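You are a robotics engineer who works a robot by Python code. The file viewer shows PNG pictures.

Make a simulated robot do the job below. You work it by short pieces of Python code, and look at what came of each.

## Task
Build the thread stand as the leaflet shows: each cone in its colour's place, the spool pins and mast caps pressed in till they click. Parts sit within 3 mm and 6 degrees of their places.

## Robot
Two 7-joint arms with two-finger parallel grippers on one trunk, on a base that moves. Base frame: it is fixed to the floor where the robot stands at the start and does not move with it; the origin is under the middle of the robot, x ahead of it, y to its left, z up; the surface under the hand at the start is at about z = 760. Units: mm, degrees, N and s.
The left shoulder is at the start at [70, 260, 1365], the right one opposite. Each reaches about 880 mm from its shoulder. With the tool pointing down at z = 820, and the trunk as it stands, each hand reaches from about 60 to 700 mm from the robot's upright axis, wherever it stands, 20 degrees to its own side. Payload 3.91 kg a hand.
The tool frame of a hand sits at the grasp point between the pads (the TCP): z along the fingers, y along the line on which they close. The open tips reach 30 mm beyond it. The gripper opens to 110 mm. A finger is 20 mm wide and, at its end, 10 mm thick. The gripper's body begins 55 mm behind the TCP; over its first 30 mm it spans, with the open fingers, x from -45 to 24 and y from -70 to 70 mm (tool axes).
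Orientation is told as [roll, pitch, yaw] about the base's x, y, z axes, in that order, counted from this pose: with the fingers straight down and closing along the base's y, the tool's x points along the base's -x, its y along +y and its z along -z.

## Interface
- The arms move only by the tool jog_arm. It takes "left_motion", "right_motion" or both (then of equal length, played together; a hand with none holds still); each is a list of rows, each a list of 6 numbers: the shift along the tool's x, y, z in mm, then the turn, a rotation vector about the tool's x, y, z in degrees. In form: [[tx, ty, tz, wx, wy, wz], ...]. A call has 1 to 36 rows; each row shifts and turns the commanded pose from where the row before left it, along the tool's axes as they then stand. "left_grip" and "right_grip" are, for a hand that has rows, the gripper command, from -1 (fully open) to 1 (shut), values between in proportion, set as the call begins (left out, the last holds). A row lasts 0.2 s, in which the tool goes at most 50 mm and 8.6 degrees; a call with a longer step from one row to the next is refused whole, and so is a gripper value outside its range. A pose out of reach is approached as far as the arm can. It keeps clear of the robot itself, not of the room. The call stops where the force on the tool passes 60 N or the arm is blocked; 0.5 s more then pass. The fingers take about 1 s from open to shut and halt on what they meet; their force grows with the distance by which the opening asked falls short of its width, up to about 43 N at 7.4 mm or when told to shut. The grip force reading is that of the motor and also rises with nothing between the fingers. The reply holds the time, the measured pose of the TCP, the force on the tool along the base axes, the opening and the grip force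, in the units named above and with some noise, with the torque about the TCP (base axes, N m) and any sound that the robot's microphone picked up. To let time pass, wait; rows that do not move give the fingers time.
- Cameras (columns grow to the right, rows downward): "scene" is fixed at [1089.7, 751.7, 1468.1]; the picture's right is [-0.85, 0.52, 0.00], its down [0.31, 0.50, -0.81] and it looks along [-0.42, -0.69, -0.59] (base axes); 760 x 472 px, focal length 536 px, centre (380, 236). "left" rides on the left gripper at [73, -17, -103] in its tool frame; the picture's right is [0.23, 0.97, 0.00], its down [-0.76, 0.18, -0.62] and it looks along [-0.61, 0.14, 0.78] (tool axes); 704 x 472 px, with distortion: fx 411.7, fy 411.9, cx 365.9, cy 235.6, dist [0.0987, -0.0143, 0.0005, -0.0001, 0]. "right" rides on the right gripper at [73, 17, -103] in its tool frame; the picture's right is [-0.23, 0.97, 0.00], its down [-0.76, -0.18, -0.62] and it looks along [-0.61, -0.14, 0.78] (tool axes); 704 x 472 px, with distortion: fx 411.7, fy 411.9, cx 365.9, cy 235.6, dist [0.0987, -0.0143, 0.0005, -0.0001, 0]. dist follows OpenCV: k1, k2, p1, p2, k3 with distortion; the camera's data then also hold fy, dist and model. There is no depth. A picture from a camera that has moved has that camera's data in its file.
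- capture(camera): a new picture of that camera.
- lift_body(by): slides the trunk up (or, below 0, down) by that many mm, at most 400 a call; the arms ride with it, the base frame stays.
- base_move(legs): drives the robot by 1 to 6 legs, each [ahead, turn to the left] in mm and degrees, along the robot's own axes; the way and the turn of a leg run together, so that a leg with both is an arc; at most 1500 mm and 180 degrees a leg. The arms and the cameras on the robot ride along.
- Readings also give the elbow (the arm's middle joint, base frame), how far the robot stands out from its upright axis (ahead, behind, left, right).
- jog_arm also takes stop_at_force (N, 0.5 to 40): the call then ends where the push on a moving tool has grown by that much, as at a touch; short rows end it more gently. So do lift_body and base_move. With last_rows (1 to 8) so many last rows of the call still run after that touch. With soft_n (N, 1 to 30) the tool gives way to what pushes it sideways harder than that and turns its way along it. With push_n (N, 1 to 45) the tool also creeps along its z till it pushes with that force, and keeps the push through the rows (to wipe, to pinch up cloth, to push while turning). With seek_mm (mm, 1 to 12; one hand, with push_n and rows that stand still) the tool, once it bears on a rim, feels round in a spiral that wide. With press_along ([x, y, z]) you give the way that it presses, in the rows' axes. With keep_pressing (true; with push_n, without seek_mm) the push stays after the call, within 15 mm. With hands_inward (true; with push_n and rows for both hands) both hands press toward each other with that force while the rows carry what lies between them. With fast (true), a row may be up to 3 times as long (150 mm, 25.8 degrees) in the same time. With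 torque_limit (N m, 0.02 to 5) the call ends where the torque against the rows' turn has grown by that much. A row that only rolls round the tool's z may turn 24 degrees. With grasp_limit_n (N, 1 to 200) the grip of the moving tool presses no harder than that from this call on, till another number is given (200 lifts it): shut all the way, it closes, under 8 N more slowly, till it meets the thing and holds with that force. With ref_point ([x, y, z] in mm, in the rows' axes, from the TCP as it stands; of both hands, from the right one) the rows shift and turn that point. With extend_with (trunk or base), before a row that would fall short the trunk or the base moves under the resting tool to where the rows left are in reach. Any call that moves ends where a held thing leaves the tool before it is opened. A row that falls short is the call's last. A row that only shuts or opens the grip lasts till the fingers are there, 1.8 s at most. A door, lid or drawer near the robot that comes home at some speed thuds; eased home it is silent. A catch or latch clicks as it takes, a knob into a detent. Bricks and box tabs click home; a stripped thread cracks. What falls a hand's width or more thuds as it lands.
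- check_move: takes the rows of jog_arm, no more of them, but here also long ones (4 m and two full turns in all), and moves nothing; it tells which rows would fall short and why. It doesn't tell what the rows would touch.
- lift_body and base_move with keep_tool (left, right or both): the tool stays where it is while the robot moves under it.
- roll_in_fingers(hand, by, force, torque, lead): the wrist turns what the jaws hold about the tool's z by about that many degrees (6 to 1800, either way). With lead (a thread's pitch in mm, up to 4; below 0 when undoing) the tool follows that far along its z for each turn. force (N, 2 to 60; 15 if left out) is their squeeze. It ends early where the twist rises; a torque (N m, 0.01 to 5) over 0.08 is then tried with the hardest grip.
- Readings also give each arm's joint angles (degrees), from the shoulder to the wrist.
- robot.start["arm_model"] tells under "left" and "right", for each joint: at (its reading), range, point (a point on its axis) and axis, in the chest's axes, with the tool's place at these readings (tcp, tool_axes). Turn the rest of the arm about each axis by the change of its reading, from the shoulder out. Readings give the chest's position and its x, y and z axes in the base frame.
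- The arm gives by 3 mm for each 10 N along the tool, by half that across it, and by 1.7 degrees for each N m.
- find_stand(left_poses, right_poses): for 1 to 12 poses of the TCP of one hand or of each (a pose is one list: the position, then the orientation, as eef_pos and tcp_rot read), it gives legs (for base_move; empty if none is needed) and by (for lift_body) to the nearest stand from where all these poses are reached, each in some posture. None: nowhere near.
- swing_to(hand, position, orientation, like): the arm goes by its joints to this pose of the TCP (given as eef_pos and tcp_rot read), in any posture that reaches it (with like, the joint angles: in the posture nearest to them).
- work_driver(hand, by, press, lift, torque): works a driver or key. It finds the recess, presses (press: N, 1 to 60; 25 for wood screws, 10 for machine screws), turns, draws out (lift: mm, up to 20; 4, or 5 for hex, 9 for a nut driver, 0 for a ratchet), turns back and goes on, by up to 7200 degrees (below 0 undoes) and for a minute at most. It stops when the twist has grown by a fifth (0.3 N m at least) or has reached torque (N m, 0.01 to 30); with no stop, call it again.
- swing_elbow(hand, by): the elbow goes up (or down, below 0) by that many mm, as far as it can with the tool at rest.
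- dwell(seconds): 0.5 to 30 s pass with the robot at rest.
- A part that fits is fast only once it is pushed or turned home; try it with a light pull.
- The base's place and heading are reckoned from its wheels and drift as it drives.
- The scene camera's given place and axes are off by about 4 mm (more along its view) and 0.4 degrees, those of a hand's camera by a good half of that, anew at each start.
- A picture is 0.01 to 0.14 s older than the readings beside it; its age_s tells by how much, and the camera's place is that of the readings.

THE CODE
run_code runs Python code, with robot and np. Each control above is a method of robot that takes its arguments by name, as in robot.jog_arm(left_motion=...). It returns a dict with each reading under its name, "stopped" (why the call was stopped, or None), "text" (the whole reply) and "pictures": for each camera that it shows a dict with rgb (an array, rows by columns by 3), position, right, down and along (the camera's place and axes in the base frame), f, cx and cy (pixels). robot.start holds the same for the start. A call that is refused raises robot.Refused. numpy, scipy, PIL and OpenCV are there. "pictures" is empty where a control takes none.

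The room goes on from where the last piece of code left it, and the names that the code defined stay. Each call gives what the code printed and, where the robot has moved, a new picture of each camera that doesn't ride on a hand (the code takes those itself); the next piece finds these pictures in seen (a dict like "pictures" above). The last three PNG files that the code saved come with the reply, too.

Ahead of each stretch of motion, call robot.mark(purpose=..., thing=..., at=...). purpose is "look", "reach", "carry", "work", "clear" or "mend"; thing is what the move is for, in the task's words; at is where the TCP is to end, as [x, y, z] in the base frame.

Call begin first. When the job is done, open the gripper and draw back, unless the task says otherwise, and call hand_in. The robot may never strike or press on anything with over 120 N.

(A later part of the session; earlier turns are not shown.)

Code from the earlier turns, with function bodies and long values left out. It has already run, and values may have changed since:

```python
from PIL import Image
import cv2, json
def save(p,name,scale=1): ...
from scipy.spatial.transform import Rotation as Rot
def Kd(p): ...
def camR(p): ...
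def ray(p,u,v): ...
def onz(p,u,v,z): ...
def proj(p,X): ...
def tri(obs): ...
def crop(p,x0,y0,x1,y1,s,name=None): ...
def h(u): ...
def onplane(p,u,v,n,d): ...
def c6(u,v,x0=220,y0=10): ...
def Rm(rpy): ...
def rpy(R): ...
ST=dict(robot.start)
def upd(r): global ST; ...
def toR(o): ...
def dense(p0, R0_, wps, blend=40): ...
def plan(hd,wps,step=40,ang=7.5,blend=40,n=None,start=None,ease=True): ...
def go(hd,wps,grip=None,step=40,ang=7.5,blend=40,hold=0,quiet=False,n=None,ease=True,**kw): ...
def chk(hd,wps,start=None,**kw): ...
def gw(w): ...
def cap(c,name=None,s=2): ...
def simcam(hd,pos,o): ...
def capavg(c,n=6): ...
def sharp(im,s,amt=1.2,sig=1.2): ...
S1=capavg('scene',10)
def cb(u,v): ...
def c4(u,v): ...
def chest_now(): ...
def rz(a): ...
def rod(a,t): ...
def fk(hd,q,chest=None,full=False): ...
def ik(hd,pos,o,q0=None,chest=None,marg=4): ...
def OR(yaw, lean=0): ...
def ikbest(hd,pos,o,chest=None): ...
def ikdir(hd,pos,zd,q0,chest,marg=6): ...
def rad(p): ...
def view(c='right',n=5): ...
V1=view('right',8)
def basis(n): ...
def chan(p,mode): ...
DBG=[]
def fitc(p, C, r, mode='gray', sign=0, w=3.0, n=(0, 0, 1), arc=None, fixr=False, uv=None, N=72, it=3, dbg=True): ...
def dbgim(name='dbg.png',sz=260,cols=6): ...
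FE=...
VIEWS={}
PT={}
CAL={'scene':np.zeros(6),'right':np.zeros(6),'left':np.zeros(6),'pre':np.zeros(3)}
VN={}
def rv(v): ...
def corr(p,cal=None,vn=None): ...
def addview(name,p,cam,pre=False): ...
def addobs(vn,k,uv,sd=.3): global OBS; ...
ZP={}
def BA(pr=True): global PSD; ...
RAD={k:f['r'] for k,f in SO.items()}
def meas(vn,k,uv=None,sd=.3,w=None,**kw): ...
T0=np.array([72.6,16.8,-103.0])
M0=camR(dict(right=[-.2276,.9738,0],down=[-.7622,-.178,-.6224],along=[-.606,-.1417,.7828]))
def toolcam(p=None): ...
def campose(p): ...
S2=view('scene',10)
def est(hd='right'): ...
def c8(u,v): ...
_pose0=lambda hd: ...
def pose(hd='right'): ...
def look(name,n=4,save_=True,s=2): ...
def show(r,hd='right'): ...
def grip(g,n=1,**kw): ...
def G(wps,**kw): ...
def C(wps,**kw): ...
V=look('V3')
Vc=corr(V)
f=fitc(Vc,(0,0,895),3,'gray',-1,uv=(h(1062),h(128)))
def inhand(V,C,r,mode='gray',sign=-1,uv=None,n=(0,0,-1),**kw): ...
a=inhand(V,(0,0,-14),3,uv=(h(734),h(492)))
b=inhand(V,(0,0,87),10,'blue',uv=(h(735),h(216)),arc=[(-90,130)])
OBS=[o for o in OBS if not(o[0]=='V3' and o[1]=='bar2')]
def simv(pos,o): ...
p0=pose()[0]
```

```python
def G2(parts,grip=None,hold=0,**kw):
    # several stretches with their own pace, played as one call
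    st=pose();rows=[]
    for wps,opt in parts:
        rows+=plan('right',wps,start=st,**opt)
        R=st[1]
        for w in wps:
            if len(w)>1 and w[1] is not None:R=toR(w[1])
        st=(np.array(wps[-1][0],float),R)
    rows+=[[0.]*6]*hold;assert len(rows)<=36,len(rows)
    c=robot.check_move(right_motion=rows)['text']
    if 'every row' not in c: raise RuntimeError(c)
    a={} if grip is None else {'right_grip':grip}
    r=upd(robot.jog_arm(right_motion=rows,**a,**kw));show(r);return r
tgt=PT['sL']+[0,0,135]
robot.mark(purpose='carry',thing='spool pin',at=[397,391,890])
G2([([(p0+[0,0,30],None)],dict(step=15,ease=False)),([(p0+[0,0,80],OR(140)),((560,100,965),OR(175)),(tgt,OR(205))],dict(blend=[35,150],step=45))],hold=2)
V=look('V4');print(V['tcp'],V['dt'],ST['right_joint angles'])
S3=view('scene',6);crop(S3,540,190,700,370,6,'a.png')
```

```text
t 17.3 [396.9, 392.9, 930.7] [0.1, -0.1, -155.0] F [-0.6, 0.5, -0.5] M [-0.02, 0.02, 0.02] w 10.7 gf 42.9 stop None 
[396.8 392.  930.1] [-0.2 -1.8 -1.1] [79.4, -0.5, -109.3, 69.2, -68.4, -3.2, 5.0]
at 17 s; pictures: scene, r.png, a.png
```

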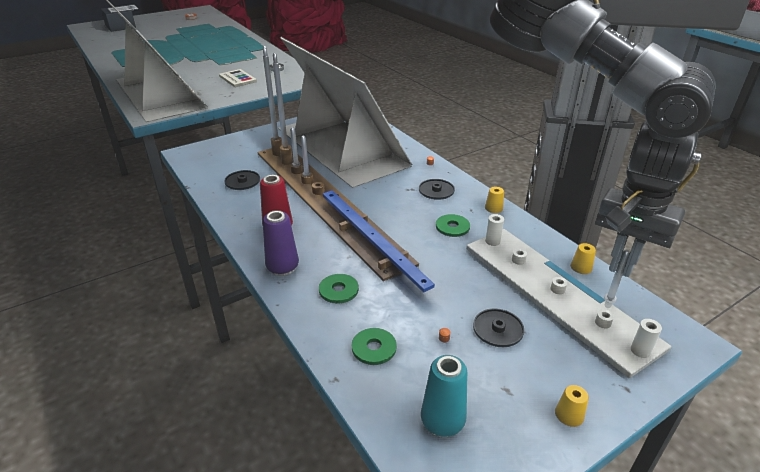

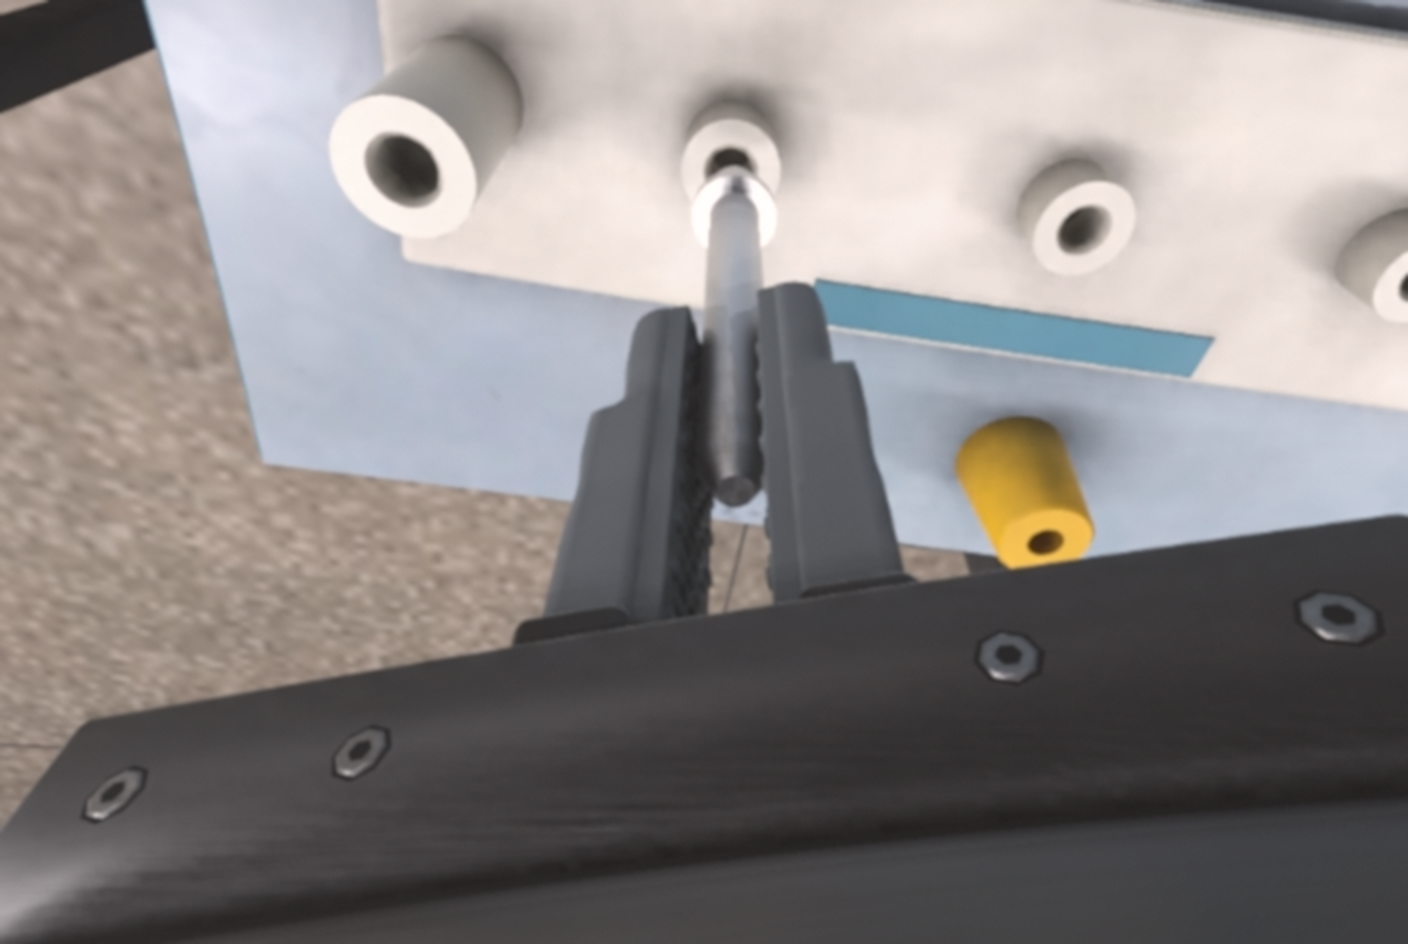

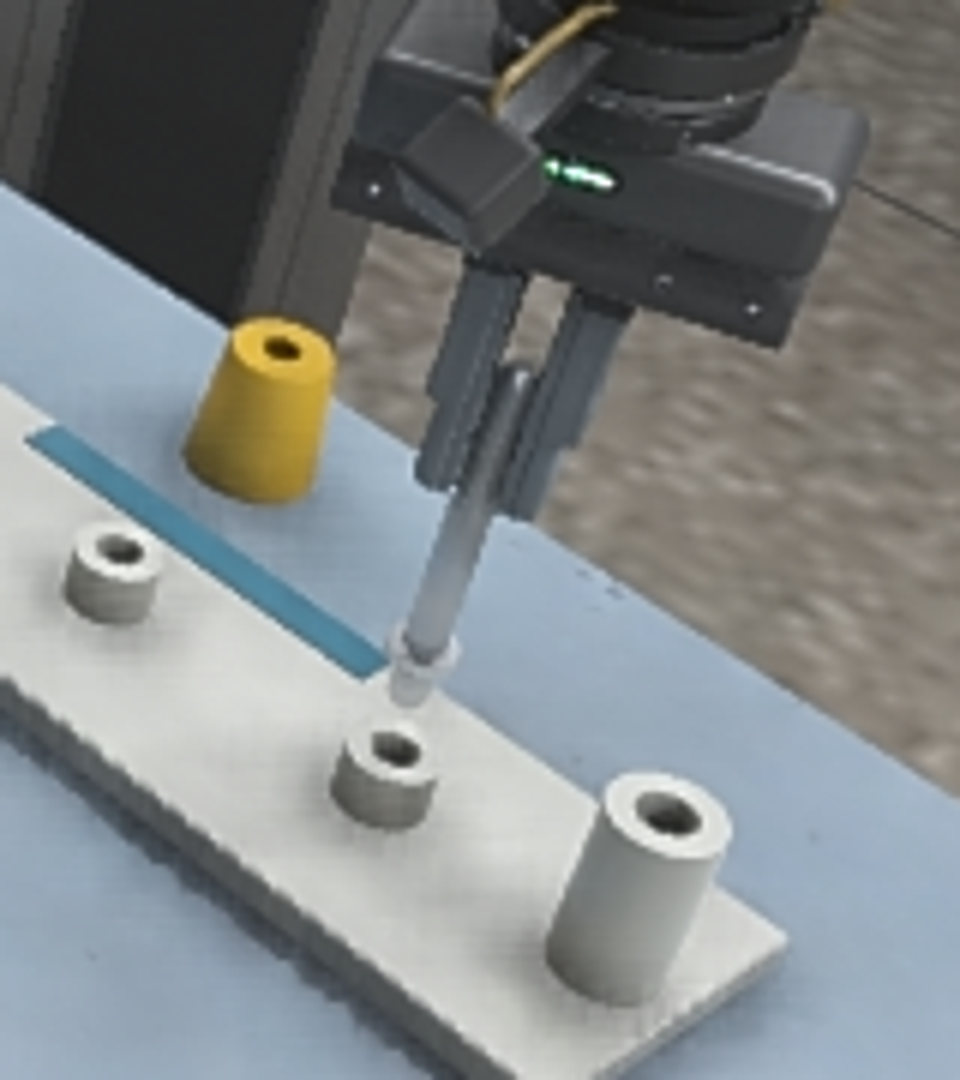

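```python
Vc=corr(V)
print(meas('V4','sM'),meas('V4','mL',uv=(h(402),h(169))),meas('V4','y2'),sep='\n')
fo=fitc(Vc,PT['sM'],14,'gray',-1,arc=[(-90,60)]);print('outer sM',fo)
f=fitc(Vc,PT['sL'],7,'gray',1,uv=(h(731),h(170)),arc=[(-90,75)],fixr=True);print('hole sL',f)
f2=fitc(Vc,PT['sL'],fo['r'],'gray',-1,uv=(h(731),h(168)),arc=[(-90,110)],fixr=True);print('outer sL',f2)
addobs('V4','sL',f['uv'],.4)
b=inhand(V,(0,0,88),10,'blue',uv=(h(735),h(216)),arc=[(0,50),(180,50)]);print('collar',b)
BA();print({k:PT[k] for k in('sL','sM','sR','mL','mR','y2')},PSD['sL'],VN['V4'])
def totool(V,X):
    q=corr(V);tc=toolcam(V);Xc=(np.array(X)-q['position'])@camR(q);return tc['position']+camR(tc)@Xc
print('socket in tool',totool(V,PT['sL']))
dbgim(cols=7,sz=200)
```

```text
{'C': array([394.1, 287.8, 797.1]), 'r': 7.18, 'uv': array([541.6, 114.8]), 'res': 0.07, 'n': 72}
{'C': array([389.5, 467.6, 840. ]), 'r': 8.05, 'uv': array([201. ,  85.2]), 'res': 0.13, 'n': 71}
{'C': array([287.3, 253.9, 811.1]), 'r': 6.03, 'uv': array([522.4, 270.9]), 'res': 0.01, 'n': 72}
outer sM None
hole sL {'C': array([390.3, 392.3, 797.1]), 'r': 7.0, 'uv': array([364.2,  86.6]), 'res': 0.06, 'n': 29}
Traceback (most recent call last):
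  File "code28", line 5, in <module>
    f2=fitc(Vc,PT['sL'],fo['r'],'gray',-1,uv=(h(731),h(168)),arc=[(-90,110)],fixr=True);print('outer sL',f2)
                        ~~^^^^^
TypeError: 'NoneType' object is not subscriptable
at 17 s; pictures: none, as the robot has not moved
```

```python
addobs('V4','sL',f['uv'],.4)
b=inhand(V,(0,0,88),10,'blue',uv=(h(735),h(216)),arc=[(0,50),(180,50)]);print('collar',b)
BA();print({k:PT[k] for k in('sL','sM','sR','mL','mR','y2')},PSD['sL'],{k:v.round(2).tolist() for k,v in VN.items()})
def totool(V,X):
    q=corr(V);tc=toolcam(V);Xc=(np.array(X)-q['position'])@camR(q);return tc['position']+camR(tc)@Xc
print('socket in tool',totool(V,PT['sL']))
S3['cam']='scene';S3c=corr(S3)
def ca(u,v): return c6(u,v,540,190)
tcw=lambda V,X:corr(V)['position']+camR(corr(V))@camR(toolcam(V)).T@(np.array(X,float)-toolcam(V)['position'])
a=np.array(crop(S3,540,190,700,370,6))
for X in [(-.2,-.6,-14),(-1,-.7,88),(-1,-.7,100),(-1,-.7,110)]:
    u=proj(S3c,tcw(V,X));cv2.circle(a,(int((u[0]-540+.5)*6),int((u[1]-190+.5)*6)),2,(255,0,0),-1)
Image.fromarray(a[300:850,250:650]).resize((800,1100)).save('a.png')
dbgim(cols=7,sz=200)
```

```text
collar {'C': array([-0.9, -0.8, 88. ]), 'r': 10.02, 'uv': array([366.5, 109.2]), 'res': 0.05, 'n': 38}
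scene [13.9   0.78 -7.53 -0.49 -0.43 -0.46] pre [-2.12 -0.81  0.83] 
right [ 0.15 -0.2  -0.6   0.    0.08 -0.1 ] sd [0.98 1.29 1.24 0.1  0.09 0.08]
S1 rms px 0.20 [] | V1 rms px 0.14 [] | L1 rms px 0.05 [] | R0 rms px 0.30 [] | V2 rms px 0.08 [] | V3 rms px 0.02 [] | V4 rms px 0.13 [] | 
{'sL': array([391.5, 391.2, 796.4]), 'sM': array([395.7, 286. , 796.4]), 'sR': array([399.5, 181.6, 796.4]), 'mL': array([389. , 467.9, 836.6]), 'mR': array([402.9, 104.8, 836.6]), 'y2': array([288.4, 251.5, 810.7])} [0.9 1.  1.8] {'V1': [0.16, -0.22, -0.14, -0.02, 0.0, -0.03], 'L1': [-0.07, 0.05, 0.03, 0.01, 0.0, -0.0], 'R0': [0.05, -0.06, 0.06, -0.01, -0.0, -0.0], 'V2': [-0.36, -0.25, 0.01, 0.0, 0.04, 0.06], 'V3': [-0.06, 0.42, 0.1, 0.02, 0.0, -0.01], 'V4': [0.34, -0.03, -0.09, -0.0, -0.03, -0.01]}
socket in tool [ -5.3  -2.  133.6]
at 17 s; pictures: a.png, dbg.png
```

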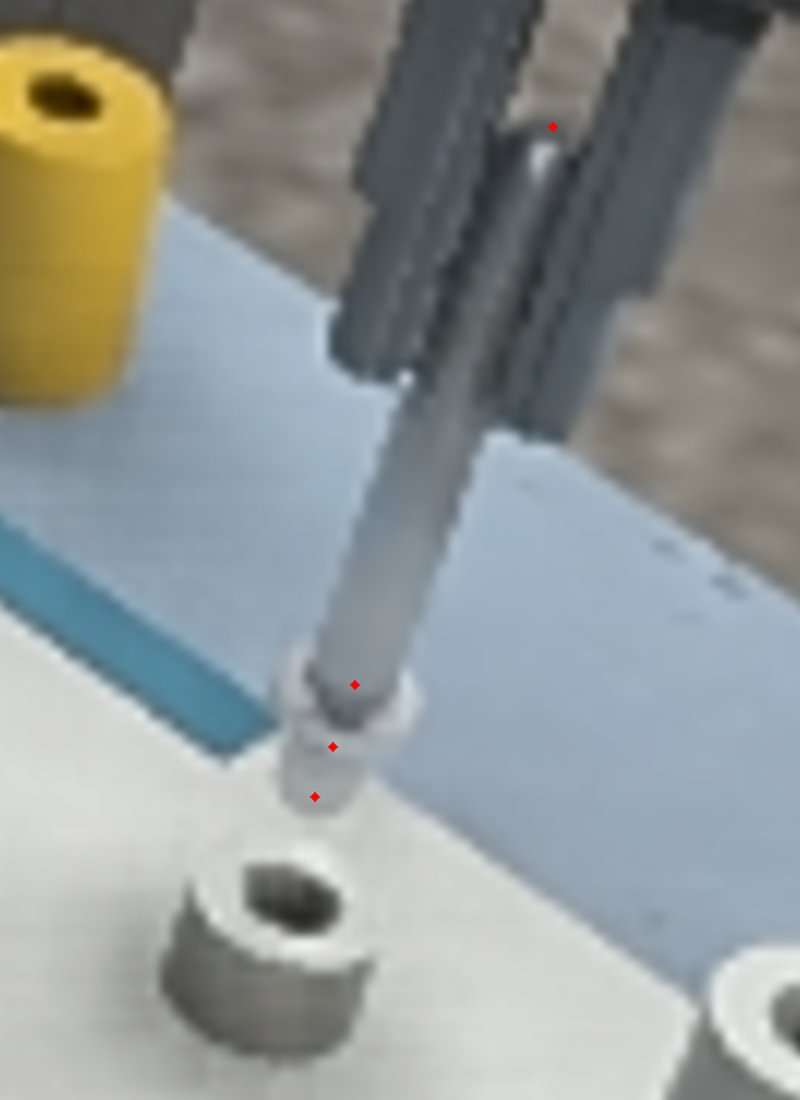

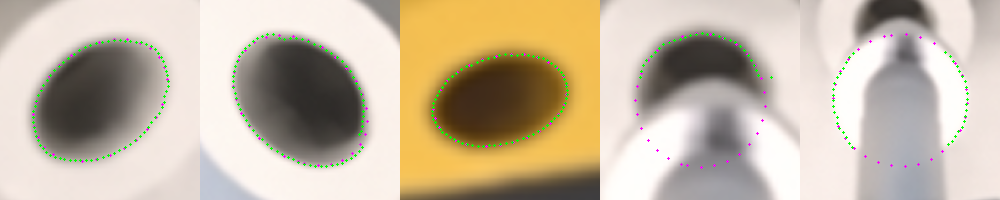

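```python
S1['pre']=True;S2['pre']=True;S3['pre']=True
CAL['scene']=np.zeros(6);BA();s=totool(V,PT['sL']);print(PT['sL'],s)
def jog(rows,**kw):
    r=upd(robot.jog_arm(right_motion=[[float(x) for x in (list(q)+[0]*6)[:6]] for q in rows],**kw));show(r);return r
d=s-np.array([-1,-.8,108]);d[2]-=5;print(d)
jog([d*.6,d*.4,[0],[0]])
V=look('V5',save_=False);Vc=corr(V)
meas('V5','sM');meas('V5','mL');meas('V5','y2');BA()
print('socket in tool',totool(V,PT['sL']),PT['sL'],V['tcp'],V['dt'])
crop(V,300,40,430,160,7,'r.png');S3=view('scene',6);crop(S3,580,270,640,335,12,'a.png');dbgim()
```

```text
scene [-1.88 -1.55 -2.83 -0.45  0.08  0.01] pre [-1.8  -0.39  0.85] 
right [-0.39 -0.57 -0.01 -0.02  0.14 -0.17] sd [1.   1.31 1.26 0.1  0.09 0.08]
S1 rms px 0.21 [] | V1 rms px 0.11 [] | L1 rms px 0.05 [] | R0 rms px 0.29 [] | V2 rms px 0.08 [] | V3 rms px 0.03 [] | V4 rms px 0.11 [] | 
[390.9 391.6 795.6] [ -5.4  -2.5 134.4]
[-4.4 -1.7 21.4]
t 18.3 [394.5, 392.2, 908.3] [0.1, -0.1, -155.1] F [0.2, -0.6, -0.5] M [0.0, 0.02, 0.02] w 10.7 gf 42.6 stop None 
scene [-2.39 -1.15 -2.8  -0.43  0.1  -0.01] pre [-1.71  0.08  0.82] 
right [-0.32 -0.46  0.09  0.    0.12 -0.16] sd [1.   1.31 1.26 0.1  0.09 0.08]
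S1 rms px 0.21 [] | V1 rms px 0.13 [] | L1 rms px 0.04 [] | R0 rms px 0.29 [] | V2 rms px 0.08 [] | V3 rms px 0.04 [] | V4 rms px 0.33 [] | V5 rms px 0.43 [] | 
socket in tool [ -2.7  -1.6 112.2] [391.2 391.7 795.7] [394.7 391.8 908. ] [ 0.4 -0.8 -0.7]
at 18 s; pictures: scene, r.png, a.png, dbg.png
```

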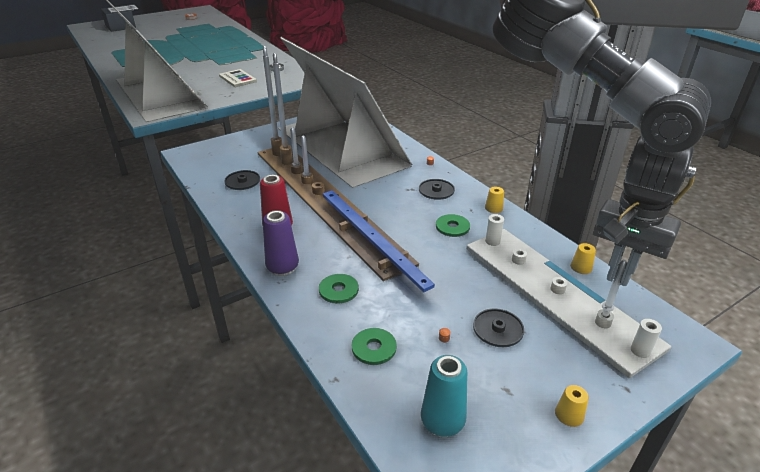

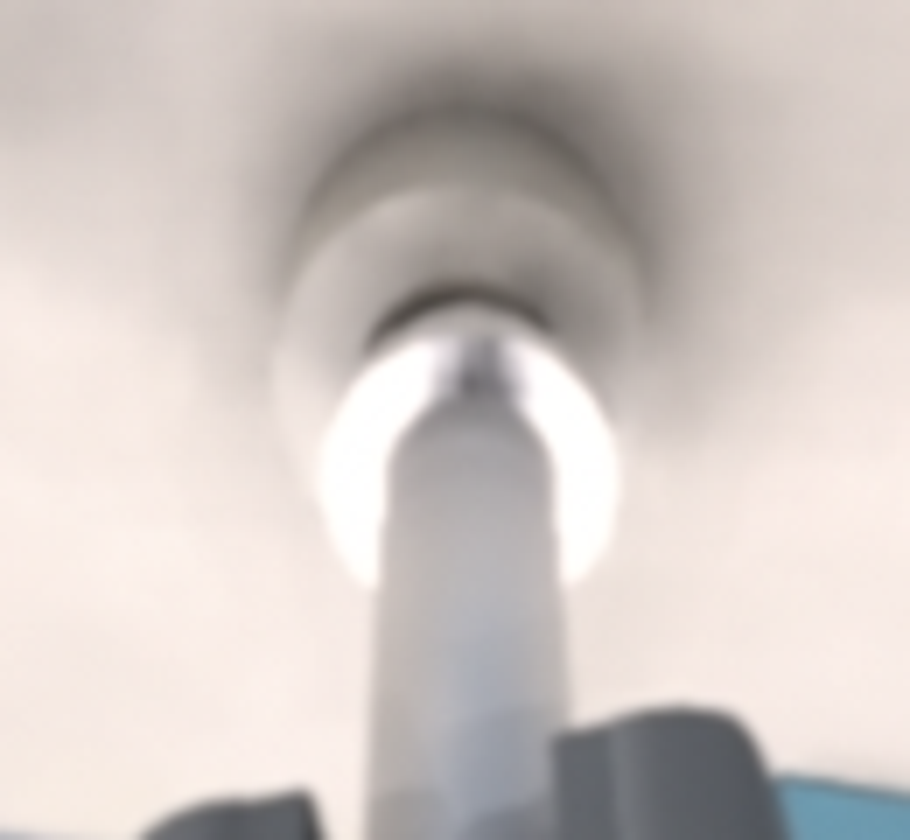

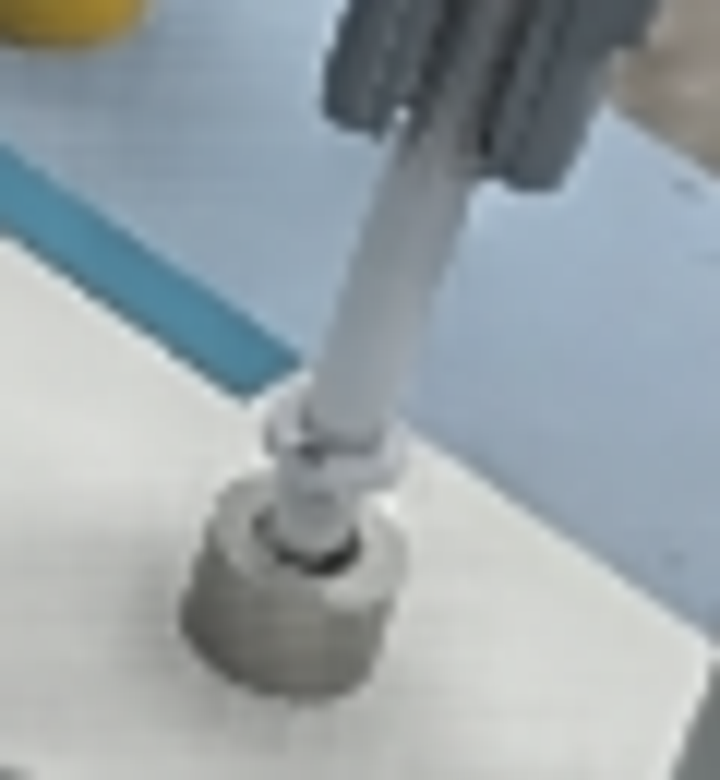

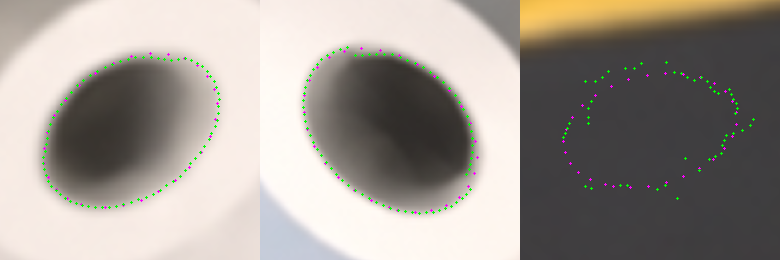

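```python
OBS=[o for o in OBS if not(o[0]=='V5' and o[1]=='y2')];BA();s=totool(V,PT['sL']);print(s)
def meas(vn,k,uv=None,sd=.3,w=None,**kw):
    q=corr(VIEWS[vn]);z,r_,m,sg=FE[k];r_=RAD.get(k,r_);u0=proj(q,PT[k]) if uv is None else uv
    if not(0<u0[0]<704 and 0<u0[1]<472) or (q['cam']=='right' and u0[1]>365-u0[0]*.155-6): print(k,'not in view');return
    if k.startswith('felt'):
        C_=PT[k] if uv is None else onz(q,*uv,PT[k][2]);dd=proj(q,C_+[0,0,3])-proj(q,C_);m,sg='green',-1;kw.setdefault('arc',[(np.degrees(np.arctan2(dd[1],dd[0])),100)])
    f=fitc(q,PT[k],r_,m,sg,w=w or 3,uv=uv,**kw)
    if f is None or f['res']>.25 or abs(f['r']/r_-1)>.13 or f['n']<(25 if 'arc' in kw else 50): print(k,'bad fit',f);return
    addobs(vn,k,f['uv'],sd);return f
d=s-np.array([-1,-.8,108])
robot.mark(purpose='work',thing='spool pin',at=[391,392,887])
r=jog([[d[0]*1.15,d[1]*1.15,1],[0,0,1]]+[[0,0,3]]*8,stop_at_force=8)
V=look('V6',save_=False);crop(V,300,40,430,160,5,'r.png')
```

```text
scene [-2.06 -1.56 -2.71 -0.45  0.08  0.01] pre [-1.71 -0.06  0.83] 
right [-0.38 -0.59  0.11 -0.02  0.12 -0.15] sd [1.   1.31 1.26 0.1  0.09 0.08]
S1 rms px 0.21 [] | V1 rms px 0.11 [] | L1 rms px 0.05 [] | R0 rms px 0.29 [] | V2 rms px 0.08 [] | V3 rms px 0.04 [] | V4 rms px 0.11 [] | V5 rms px 0.04 [] | 
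[ -2.5  -1.5 112.4]
t 20.7 [391.2, 393.0, 894.0] [0.2, -0.1, -155.1] F [1.3, -0.9, -1.6] M [-0.03, -0.06, -0.03] w 10.7 gf 42.9 stop stopped in row 9 (right hand): the force on the tool changed by as much as was asked; the commanded pose now lies on the row's line, as far along as the tool got ["stopped in row 9 (right hand): the force on the tool changed by as much as was asked; the commanded pose now lies on the row's line, as far along as the tool got"]
at 21 s; pictures: scene, r.png
```

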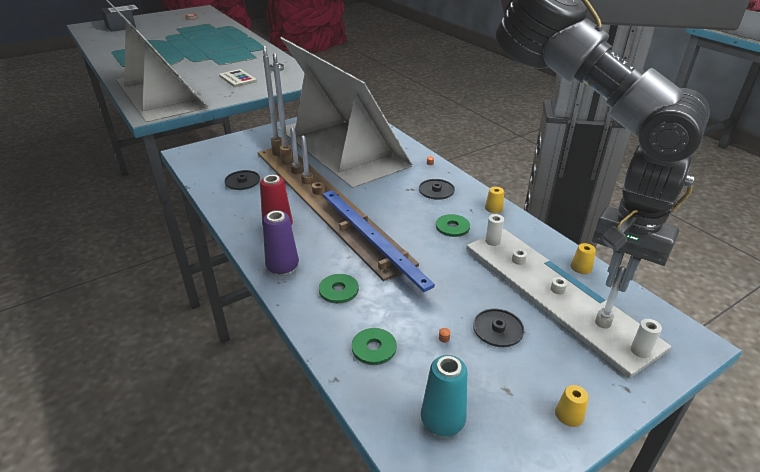

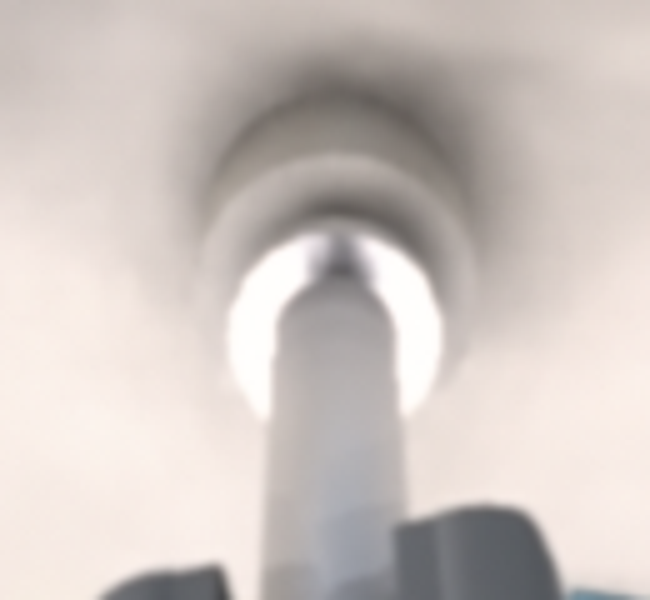

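```python
r=jog([[0]]*6,push_n=30)
V=look('V7',save_=False);crop(V,300,40,430,160,5,'r.png')
b=inhand(V,(0,0,88),10,'blue',uv=(h(735),h(216)),arc=[(0,50),(180,50)]);print('collar',b);DBG.clear()
S3=view('scene',6);crop(S3,580,270,640,335,12,'a.png')
```

```text
t 22.0 [391.3, 392.7, 888.8] [0.1, 0.1, -155.2] F [2.3, -2.4, 28.8] M [-0.29, -0.02, 0.02] w 10.7 gf 43.4 stop None ['heard: snap']
collar {'C': array([ 0.2,  0.1, 88. ]), 'r': 10.07, 'uv': array([366.8, 107.8]), 'res': 0.05, 'n': 38}
at 22 s; pictures: scene, r.png, a.png
```

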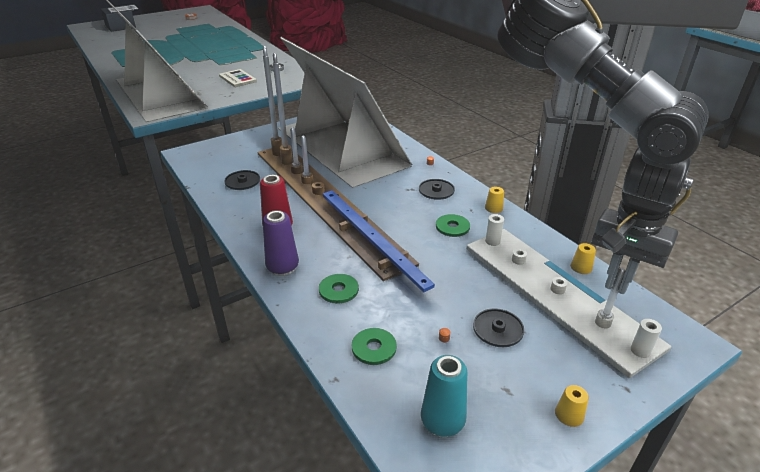

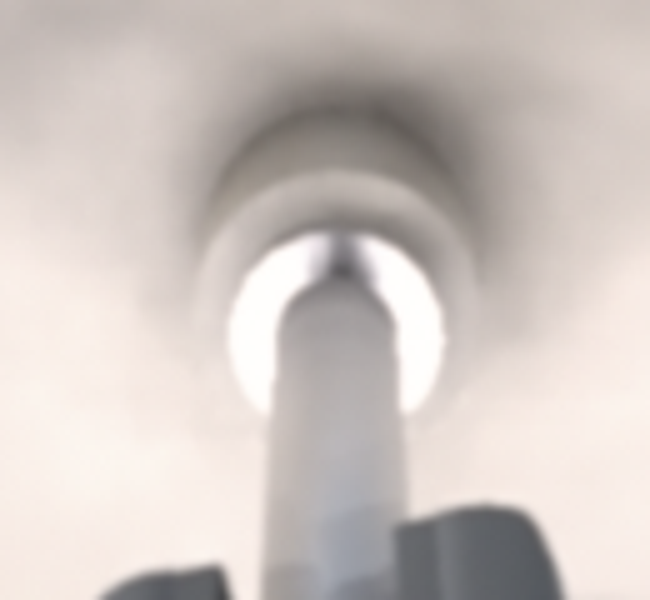

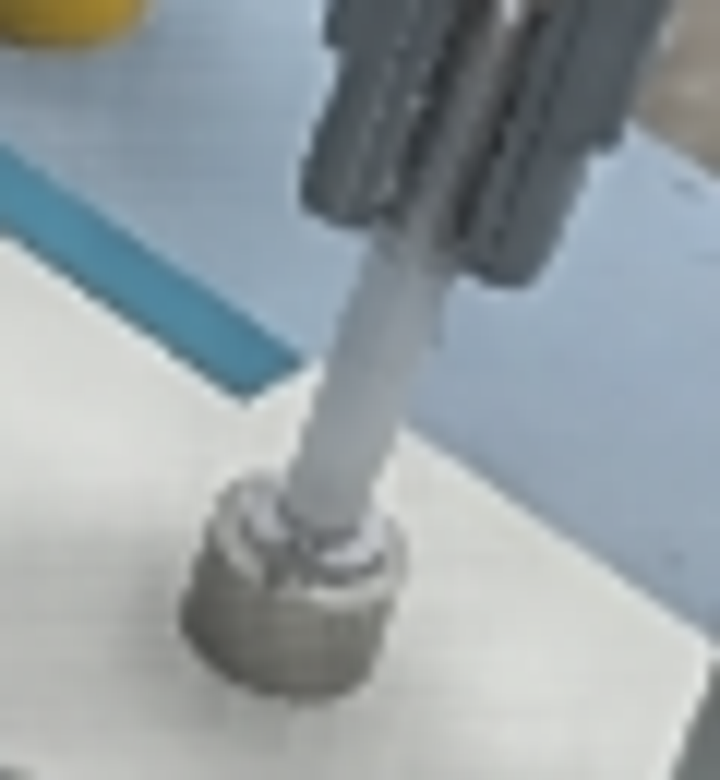

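```python
r=jog([[0,0,-.6],[0,0,-.6],[0],[0]])
```

```text
t 22.9 [391.2, 392.9, 888.8] [0.2, 0.2, -155.2] F [2.1, -3.8, 27.7] M [-0.28, -0.06, -0.01] w 10.7 gf 42.8 stop None
at 23 s; pictures: scene
```

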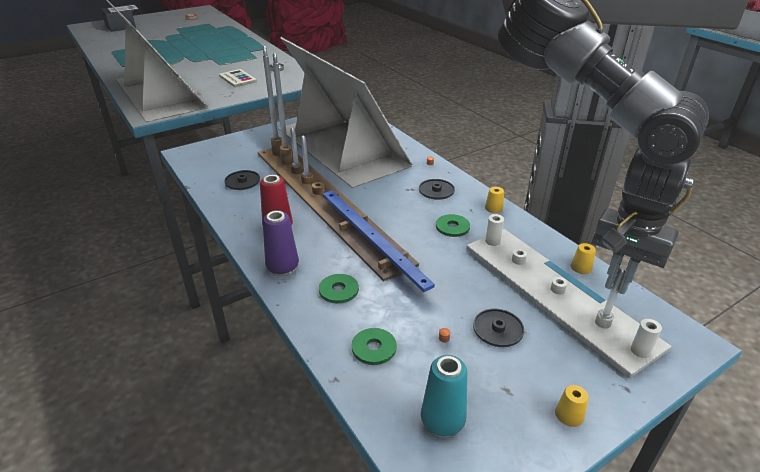

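```python
r=jog([[0,0,-4],[0,0,-3],[0,0,-1.5],[0],[0]])
```

```text
t 24.0 [391.5, 392.8, 888.8] [0.1, 0.1, -155.2] F [1.0, -1.1, 9.3] M [-0.12, -0.06, -0.02] w 10.7 gf 43.0 stop None
at 24 s; pictures: scene
```

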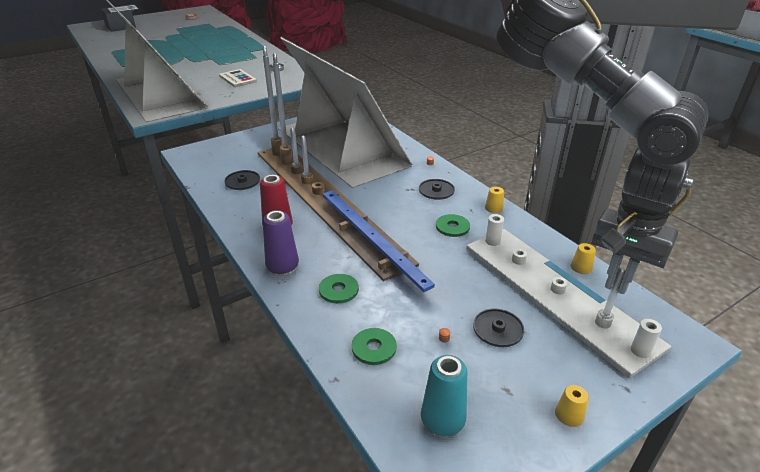

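```python
r=jog([[0,0,-3],[0,0,-3],[0],[0]])
print(ST['right_joint angles'])
```

```text
t 24.9 [391.5, 392.9, 888.8] [0.2, 0.0, -155.2] F [1.4, -2.0, -6.4] M [-0.1, -0.12, -0.03] w 10.7 gf 42.4 stop None 
[75.0, -2.7, -111.3, 63.3, -65.4, -4.5, 2.0]
at 25 s; pictures: scene
```

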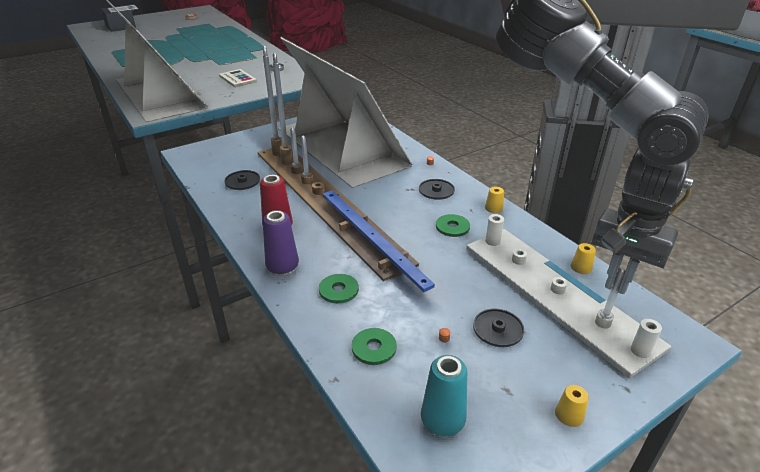

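```python
PINTOP={}
p0,R_=pose();print(p0)
robot.mark(purpose='clear',thing='spool pin',at=[391,392,950])
grip(gw(40))
tgt=np.r_[PT['pin2'][:2],945]
robot.mark(purpose='reach',thing='spool pin',at=[float(tgt[0]),float(tgt[1]),880])
G2([([(p0+[0,0,70],None),((560,100,975),OR(175)),(tgt+[0,25,12],OR(142)),(tgt,OR(140))],dict(blend=[25,150,15],step=45))],hold=2)
V=look('V8');print(V['tcp'],V['dt']);Vc=corr(V);print({k:proj(Vc,PT[k]) for k in('pin2','barR','bar3','red')})
```

```text
[391.9 392.3 888.9]
t 26.1 [390.8, 392.6, 888.8] [0.3, 0.0, -155.1] F [0.4, 0.3, 0.3] M [-0.03, 0.02, 0.0] w 39.7 gf 0.1 stop None 
t 30.7 [633.6, -342.8, 944.5] [-0.2, -0.7, 140.2] F [-0.1, -0.3, 0.5] M [-0.01, -0.01, 0.03] w 39.7 gf 0.1 stop None 
[ 633.3 -342.5  944.4] [-0.6  0.6 -0.1]
{'pin2': array([361.9, 146.8]), 'barR': array([265.8, 211.2]), 'bar3': array([224.3, 271.9]), 'red': array([-97.9, 191.4])}
at 31 s; pictures: scene, r.png
```

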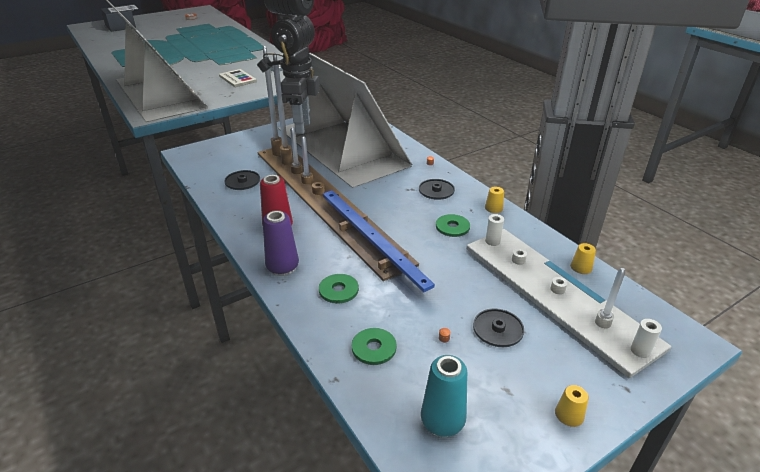

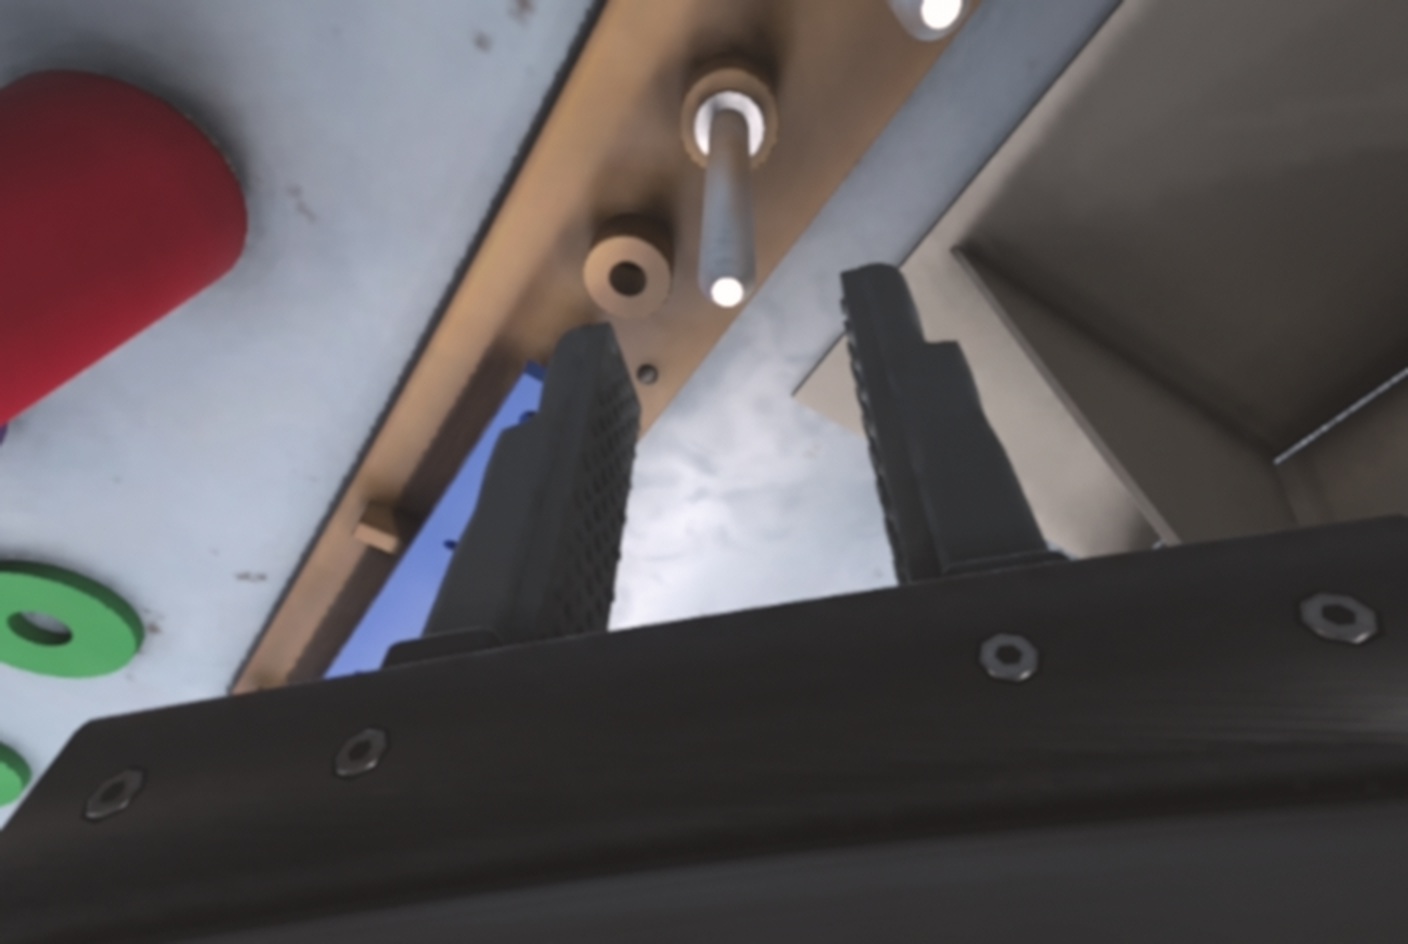

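```python
FE.update({'pin2':(895,3,'gray',-1),'pin3':(895,3,'gray',-1)})
meas('V8','pin2');f=fitc(Vc,(0,0,PT['pin2'][2]),3,'gray',-1,uv=(h(939),h(10)));print(f)
PT['pin3']=f['C'];addobs('V8','pin3',f['uv'],.5);addobs('S1','pin3',c8(343,747),.7)
BA();print(PT['pin2'],PT['pin3'],totool(V,PT['pin2']));DBG.clear()
# keep an estimate of the commanded pose, which the arm follows with some play
t,R=pose();CMD=[(t+tgt)/2,Rot.from_matrix(np.array([R,OR(140)])).mean().as_matrix()];DIRTY=[False]
def run(rows,quiet=False,**kw):
    rows=[[float(x) for x in (list(q)+[0]*6)[:6]] for q in rows]
    r=upd(robot.jog_arm(right_motion=rows,**kw));p,R=CMD
    for q in rows:p=p+R@q[:3];R=R@rv(q[3:])
    t,Rm_=pose();F=np.array(r['right_ft_force']);contact=np.linalg.norm(F)>3
    if r['stopped'] or 'push_n' in kw or 'soft_n' in kw or DIRTY[0]:
        p=t-F*np.array([.2,.2,.43])*contact
        DIRTY[0]=contact
        if np.degrees(Rot.from_matrix(R.T@Rm_).magnitude())>1.5 and not contact:R=Rm_
    elif not contact and len(rows)>2:
        p=p+.3*(t-p);R=R@Rot.from_rotvec(.25*Rot.from_matrix(R.T@Rm_).as_rotvec()).as_matrix()
    CMD[:]=[p,R]
    if not quiet:show(r)
    return r
jog=run
def grip(g,n=1,**kw): return run([[0]]*n,right_grip=g,**kw)
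def rows_for(parts,hold=0,start=None):
    st=tuple(CMD) if start is None else start;rows=[]
    for wps,opt in parts:
        rows+=plan('right',wps,start=st,**opt);R=st[1]
        for w in wps:
            if len(w)>1 and w[1] is not None:R=toR(w[1])
        st=(np.array(wps[-1][0],float),R)
    return rows+[[0.]*6]*hold
def G2(parts,grip=None,hold=0,test=False,**kw):
    rows=rows_for(parts,hold);assert len(rows)<=36,len(rows)
    c=robot.check_move(right_motion=rows)['text']
    if test:print(len(rows),c);return 'every row' in c
    if 'every row' not in c: raise RuntimeError(c)
    if grip is not None:kw['right_grip']=grip
    return run(rows,**kw)
def show(r,hd='right'):
    k='right'
    ex=[l for l in r['text'].split('\n') if not l.startswith(('left_','right_','time','trunk travel','robot x','stands out','chest ','right joints allow','left joints allow','stopped'))]
    print('t',r['time'],r[k+'_eef_pos'],r[k+'_tcp_rot'],'F',r[k+'_ft_force'],'M',r[k+'_moment'],'w',r[k+'_width'],'gf',r[k+'_grasp_force'],'stop',(r['stopped'] or '')[:100],ex if ex else '')
g=np.r_[PT['pin2'][:2],880]
G2([([(g,OR(140))],dict(step=25))],hold=1);grip(1)
V=look('V9',s=1);print(V['tcp'])
a=inhand(V,(0,0,-14),3,uv=(h(734),h(492)));b=inhand(V,(0,0,88),10,'blue',uv=(h(735),h(216)),arc=[(-90,130)],w=5);print(a,b);DBG.clear()
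```

```text
{'C': array([ 636.1, -400.6,  893.6]), 'r': 3.1, 'uv': array([470.2,   2.6]), 'res': 0.0, 'n': 37}
scene [-1.64 -1.32 -3.06 -0.43  0.06  0.01] pre [-1.57  0.2   0.81] 
right [-0.49 -0.74 -0.02 -0.04  0.11 -0.15] sd [0.99 1.31 1.25 0.1  0.09 0.08]
S1 rms px 0.33 [] | V1 rms px 0.11 [] | L1 rms px 0.05 [] | R0 rms px 0.30 [] | V2 rms px 0.08 [] | V3 rms px 0.03 [] | V4 rms px 0.11 [] | V5 rms px 0.04 [] | V8 rms px 0.03 [] | 
[ 633.8 -340.1  893.4] [ 636.2 -400.3  893.4] [-0.4 -1.7 51.2]
t 32.0 [631.2, -340.5, 877.3] [-0.1, -0.1, 139.7] F [0.4, 0.0, -0.4] M [0.01, 0.02, -0.04] w 39.7 gf 0.1 stop  
t 32.8 [631.7, -340.3, 877.1] [-0.2, -0.1, 139.7] F [1.5, 0.7, -0.2] M [0.07, -0.07, -0.02] w 10.5 gf 42.7 stop  
[ 631.3 -341.6  877.8]
{'C': array([  0. ,  -0.6, -14. ]), 'r': 3.05, 'uv': array([365.3, 248.7]), 'res': 0.09, 'n': 65} {'C': array([ 1.3, -0.7, 88. ]), 'r': 10.18, 'uv': array([364.7, 106.1]), 'res': 0.04, 'n': 52}
at 33 s; pictures: scene, r.png
```

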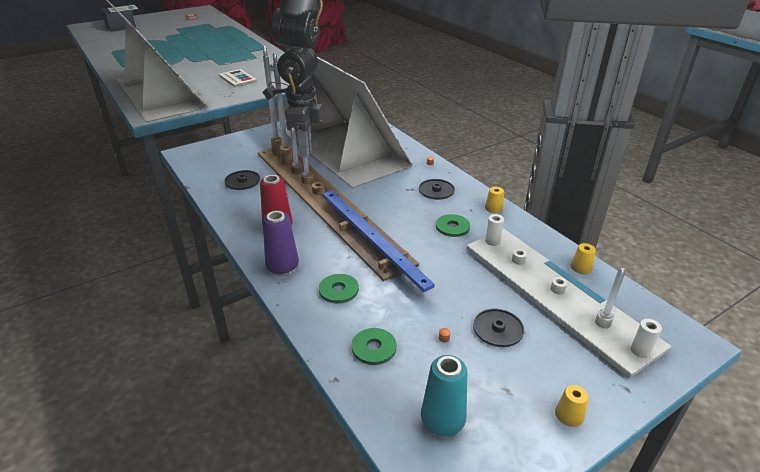

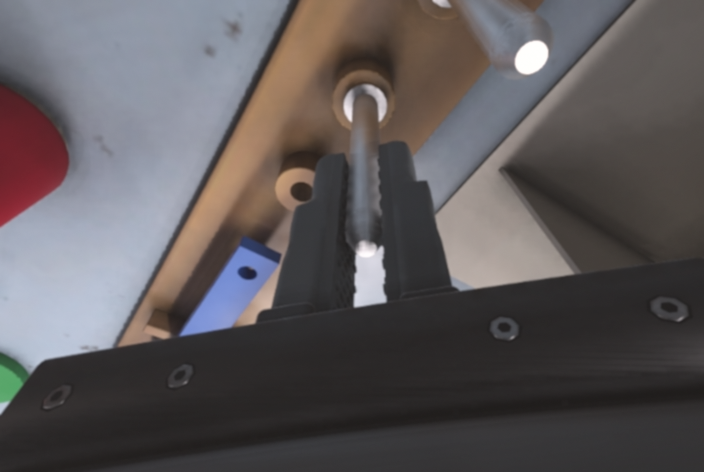

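```python
Vc=corr(V);meas('V9','pin3',uv=(532,56));meas('V9','barR');BA();DBG.clear()
zc=V['tcp'][2]-PT['col1'][2];b=inhand(V,(0,0,zc),10,'blue',uv=(364.7,106.1),arc=[(-90,130)]);print(zc,b);DBG.clear()
IH=b['C']+[0,0,20]
p0=CMD[0].copy();Rg=OR(205);tgt=PT['sM']+[0,0,10]-Rg@IH
robot.mark(purpose='carry',thing='spool pin',at=[float(x) for x in tgt-[0,0,26]])
G2([([(p0+[0,0,30],None)],dict(step=15,ease=False)),([(p0+[0,0,80],OR(140)),((560,50,965),OR(175)),(tgt+[0,0,45],Rg),(tgt,Rg)],dict(blend=[35,150,22],step=45))],hold=2)
V=look('V10');Vc=corr(V);print(V['tcp'],tgt,V['dt']);print({k:proj(Vc,PT[k]) for k in('sM','sR','mR','mL','y2')})
```

```text
scene [-1.75 -1.1  -3.45 -0.43  0.07 -0.  ] pre [-1.41  0.28  0.8 ] 
right [-0.62 -0.79 -0.16 -0.03  0.1  -0.13] sd [0.98 1.31 1.25 0.1  0.08 0.07]
S1 rms px 0.33 [] | V1 rms px 0.11 [] | L1 rms px 0.05 [] | R0 rms px 0.29 [] | V2 rms px 0.08 [] | V3 rms px 0.02 [] | V4 rms px 0.11 [] | V5 rms px 0.05 [] | V8 rms px 0.05 [] | V9 rms px 0.05 [] | 
86.0560011363059 {'C': array([ 2.2, -0.6, 86.1]), 'r': 10.08, 'uv': array([364.8, 106.1]), 'res': 0.04, 'n': 52}
t 37.8 [392.5, 288.6, 906.5] [0.0, 0.2, -155.2] F [-1.0, -0.3, -0.6] M [-0.01, 0.0, -0.02] w 10.5 gf 42.9 stop  
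[393.2 287.7 907.3] [393.9 285.1 911.4] [ 1.5 -1.8  1.7]
{'sM': array([370.1,  87.1]), 'sR': array([564.1, 118.4]), 'mR': array([764.3, 175.3]), 'mL': array([-132.1,   24.4]), 'y2': array([387.1, 267.1])}
at 38 s; pictures: scene, r.png
```

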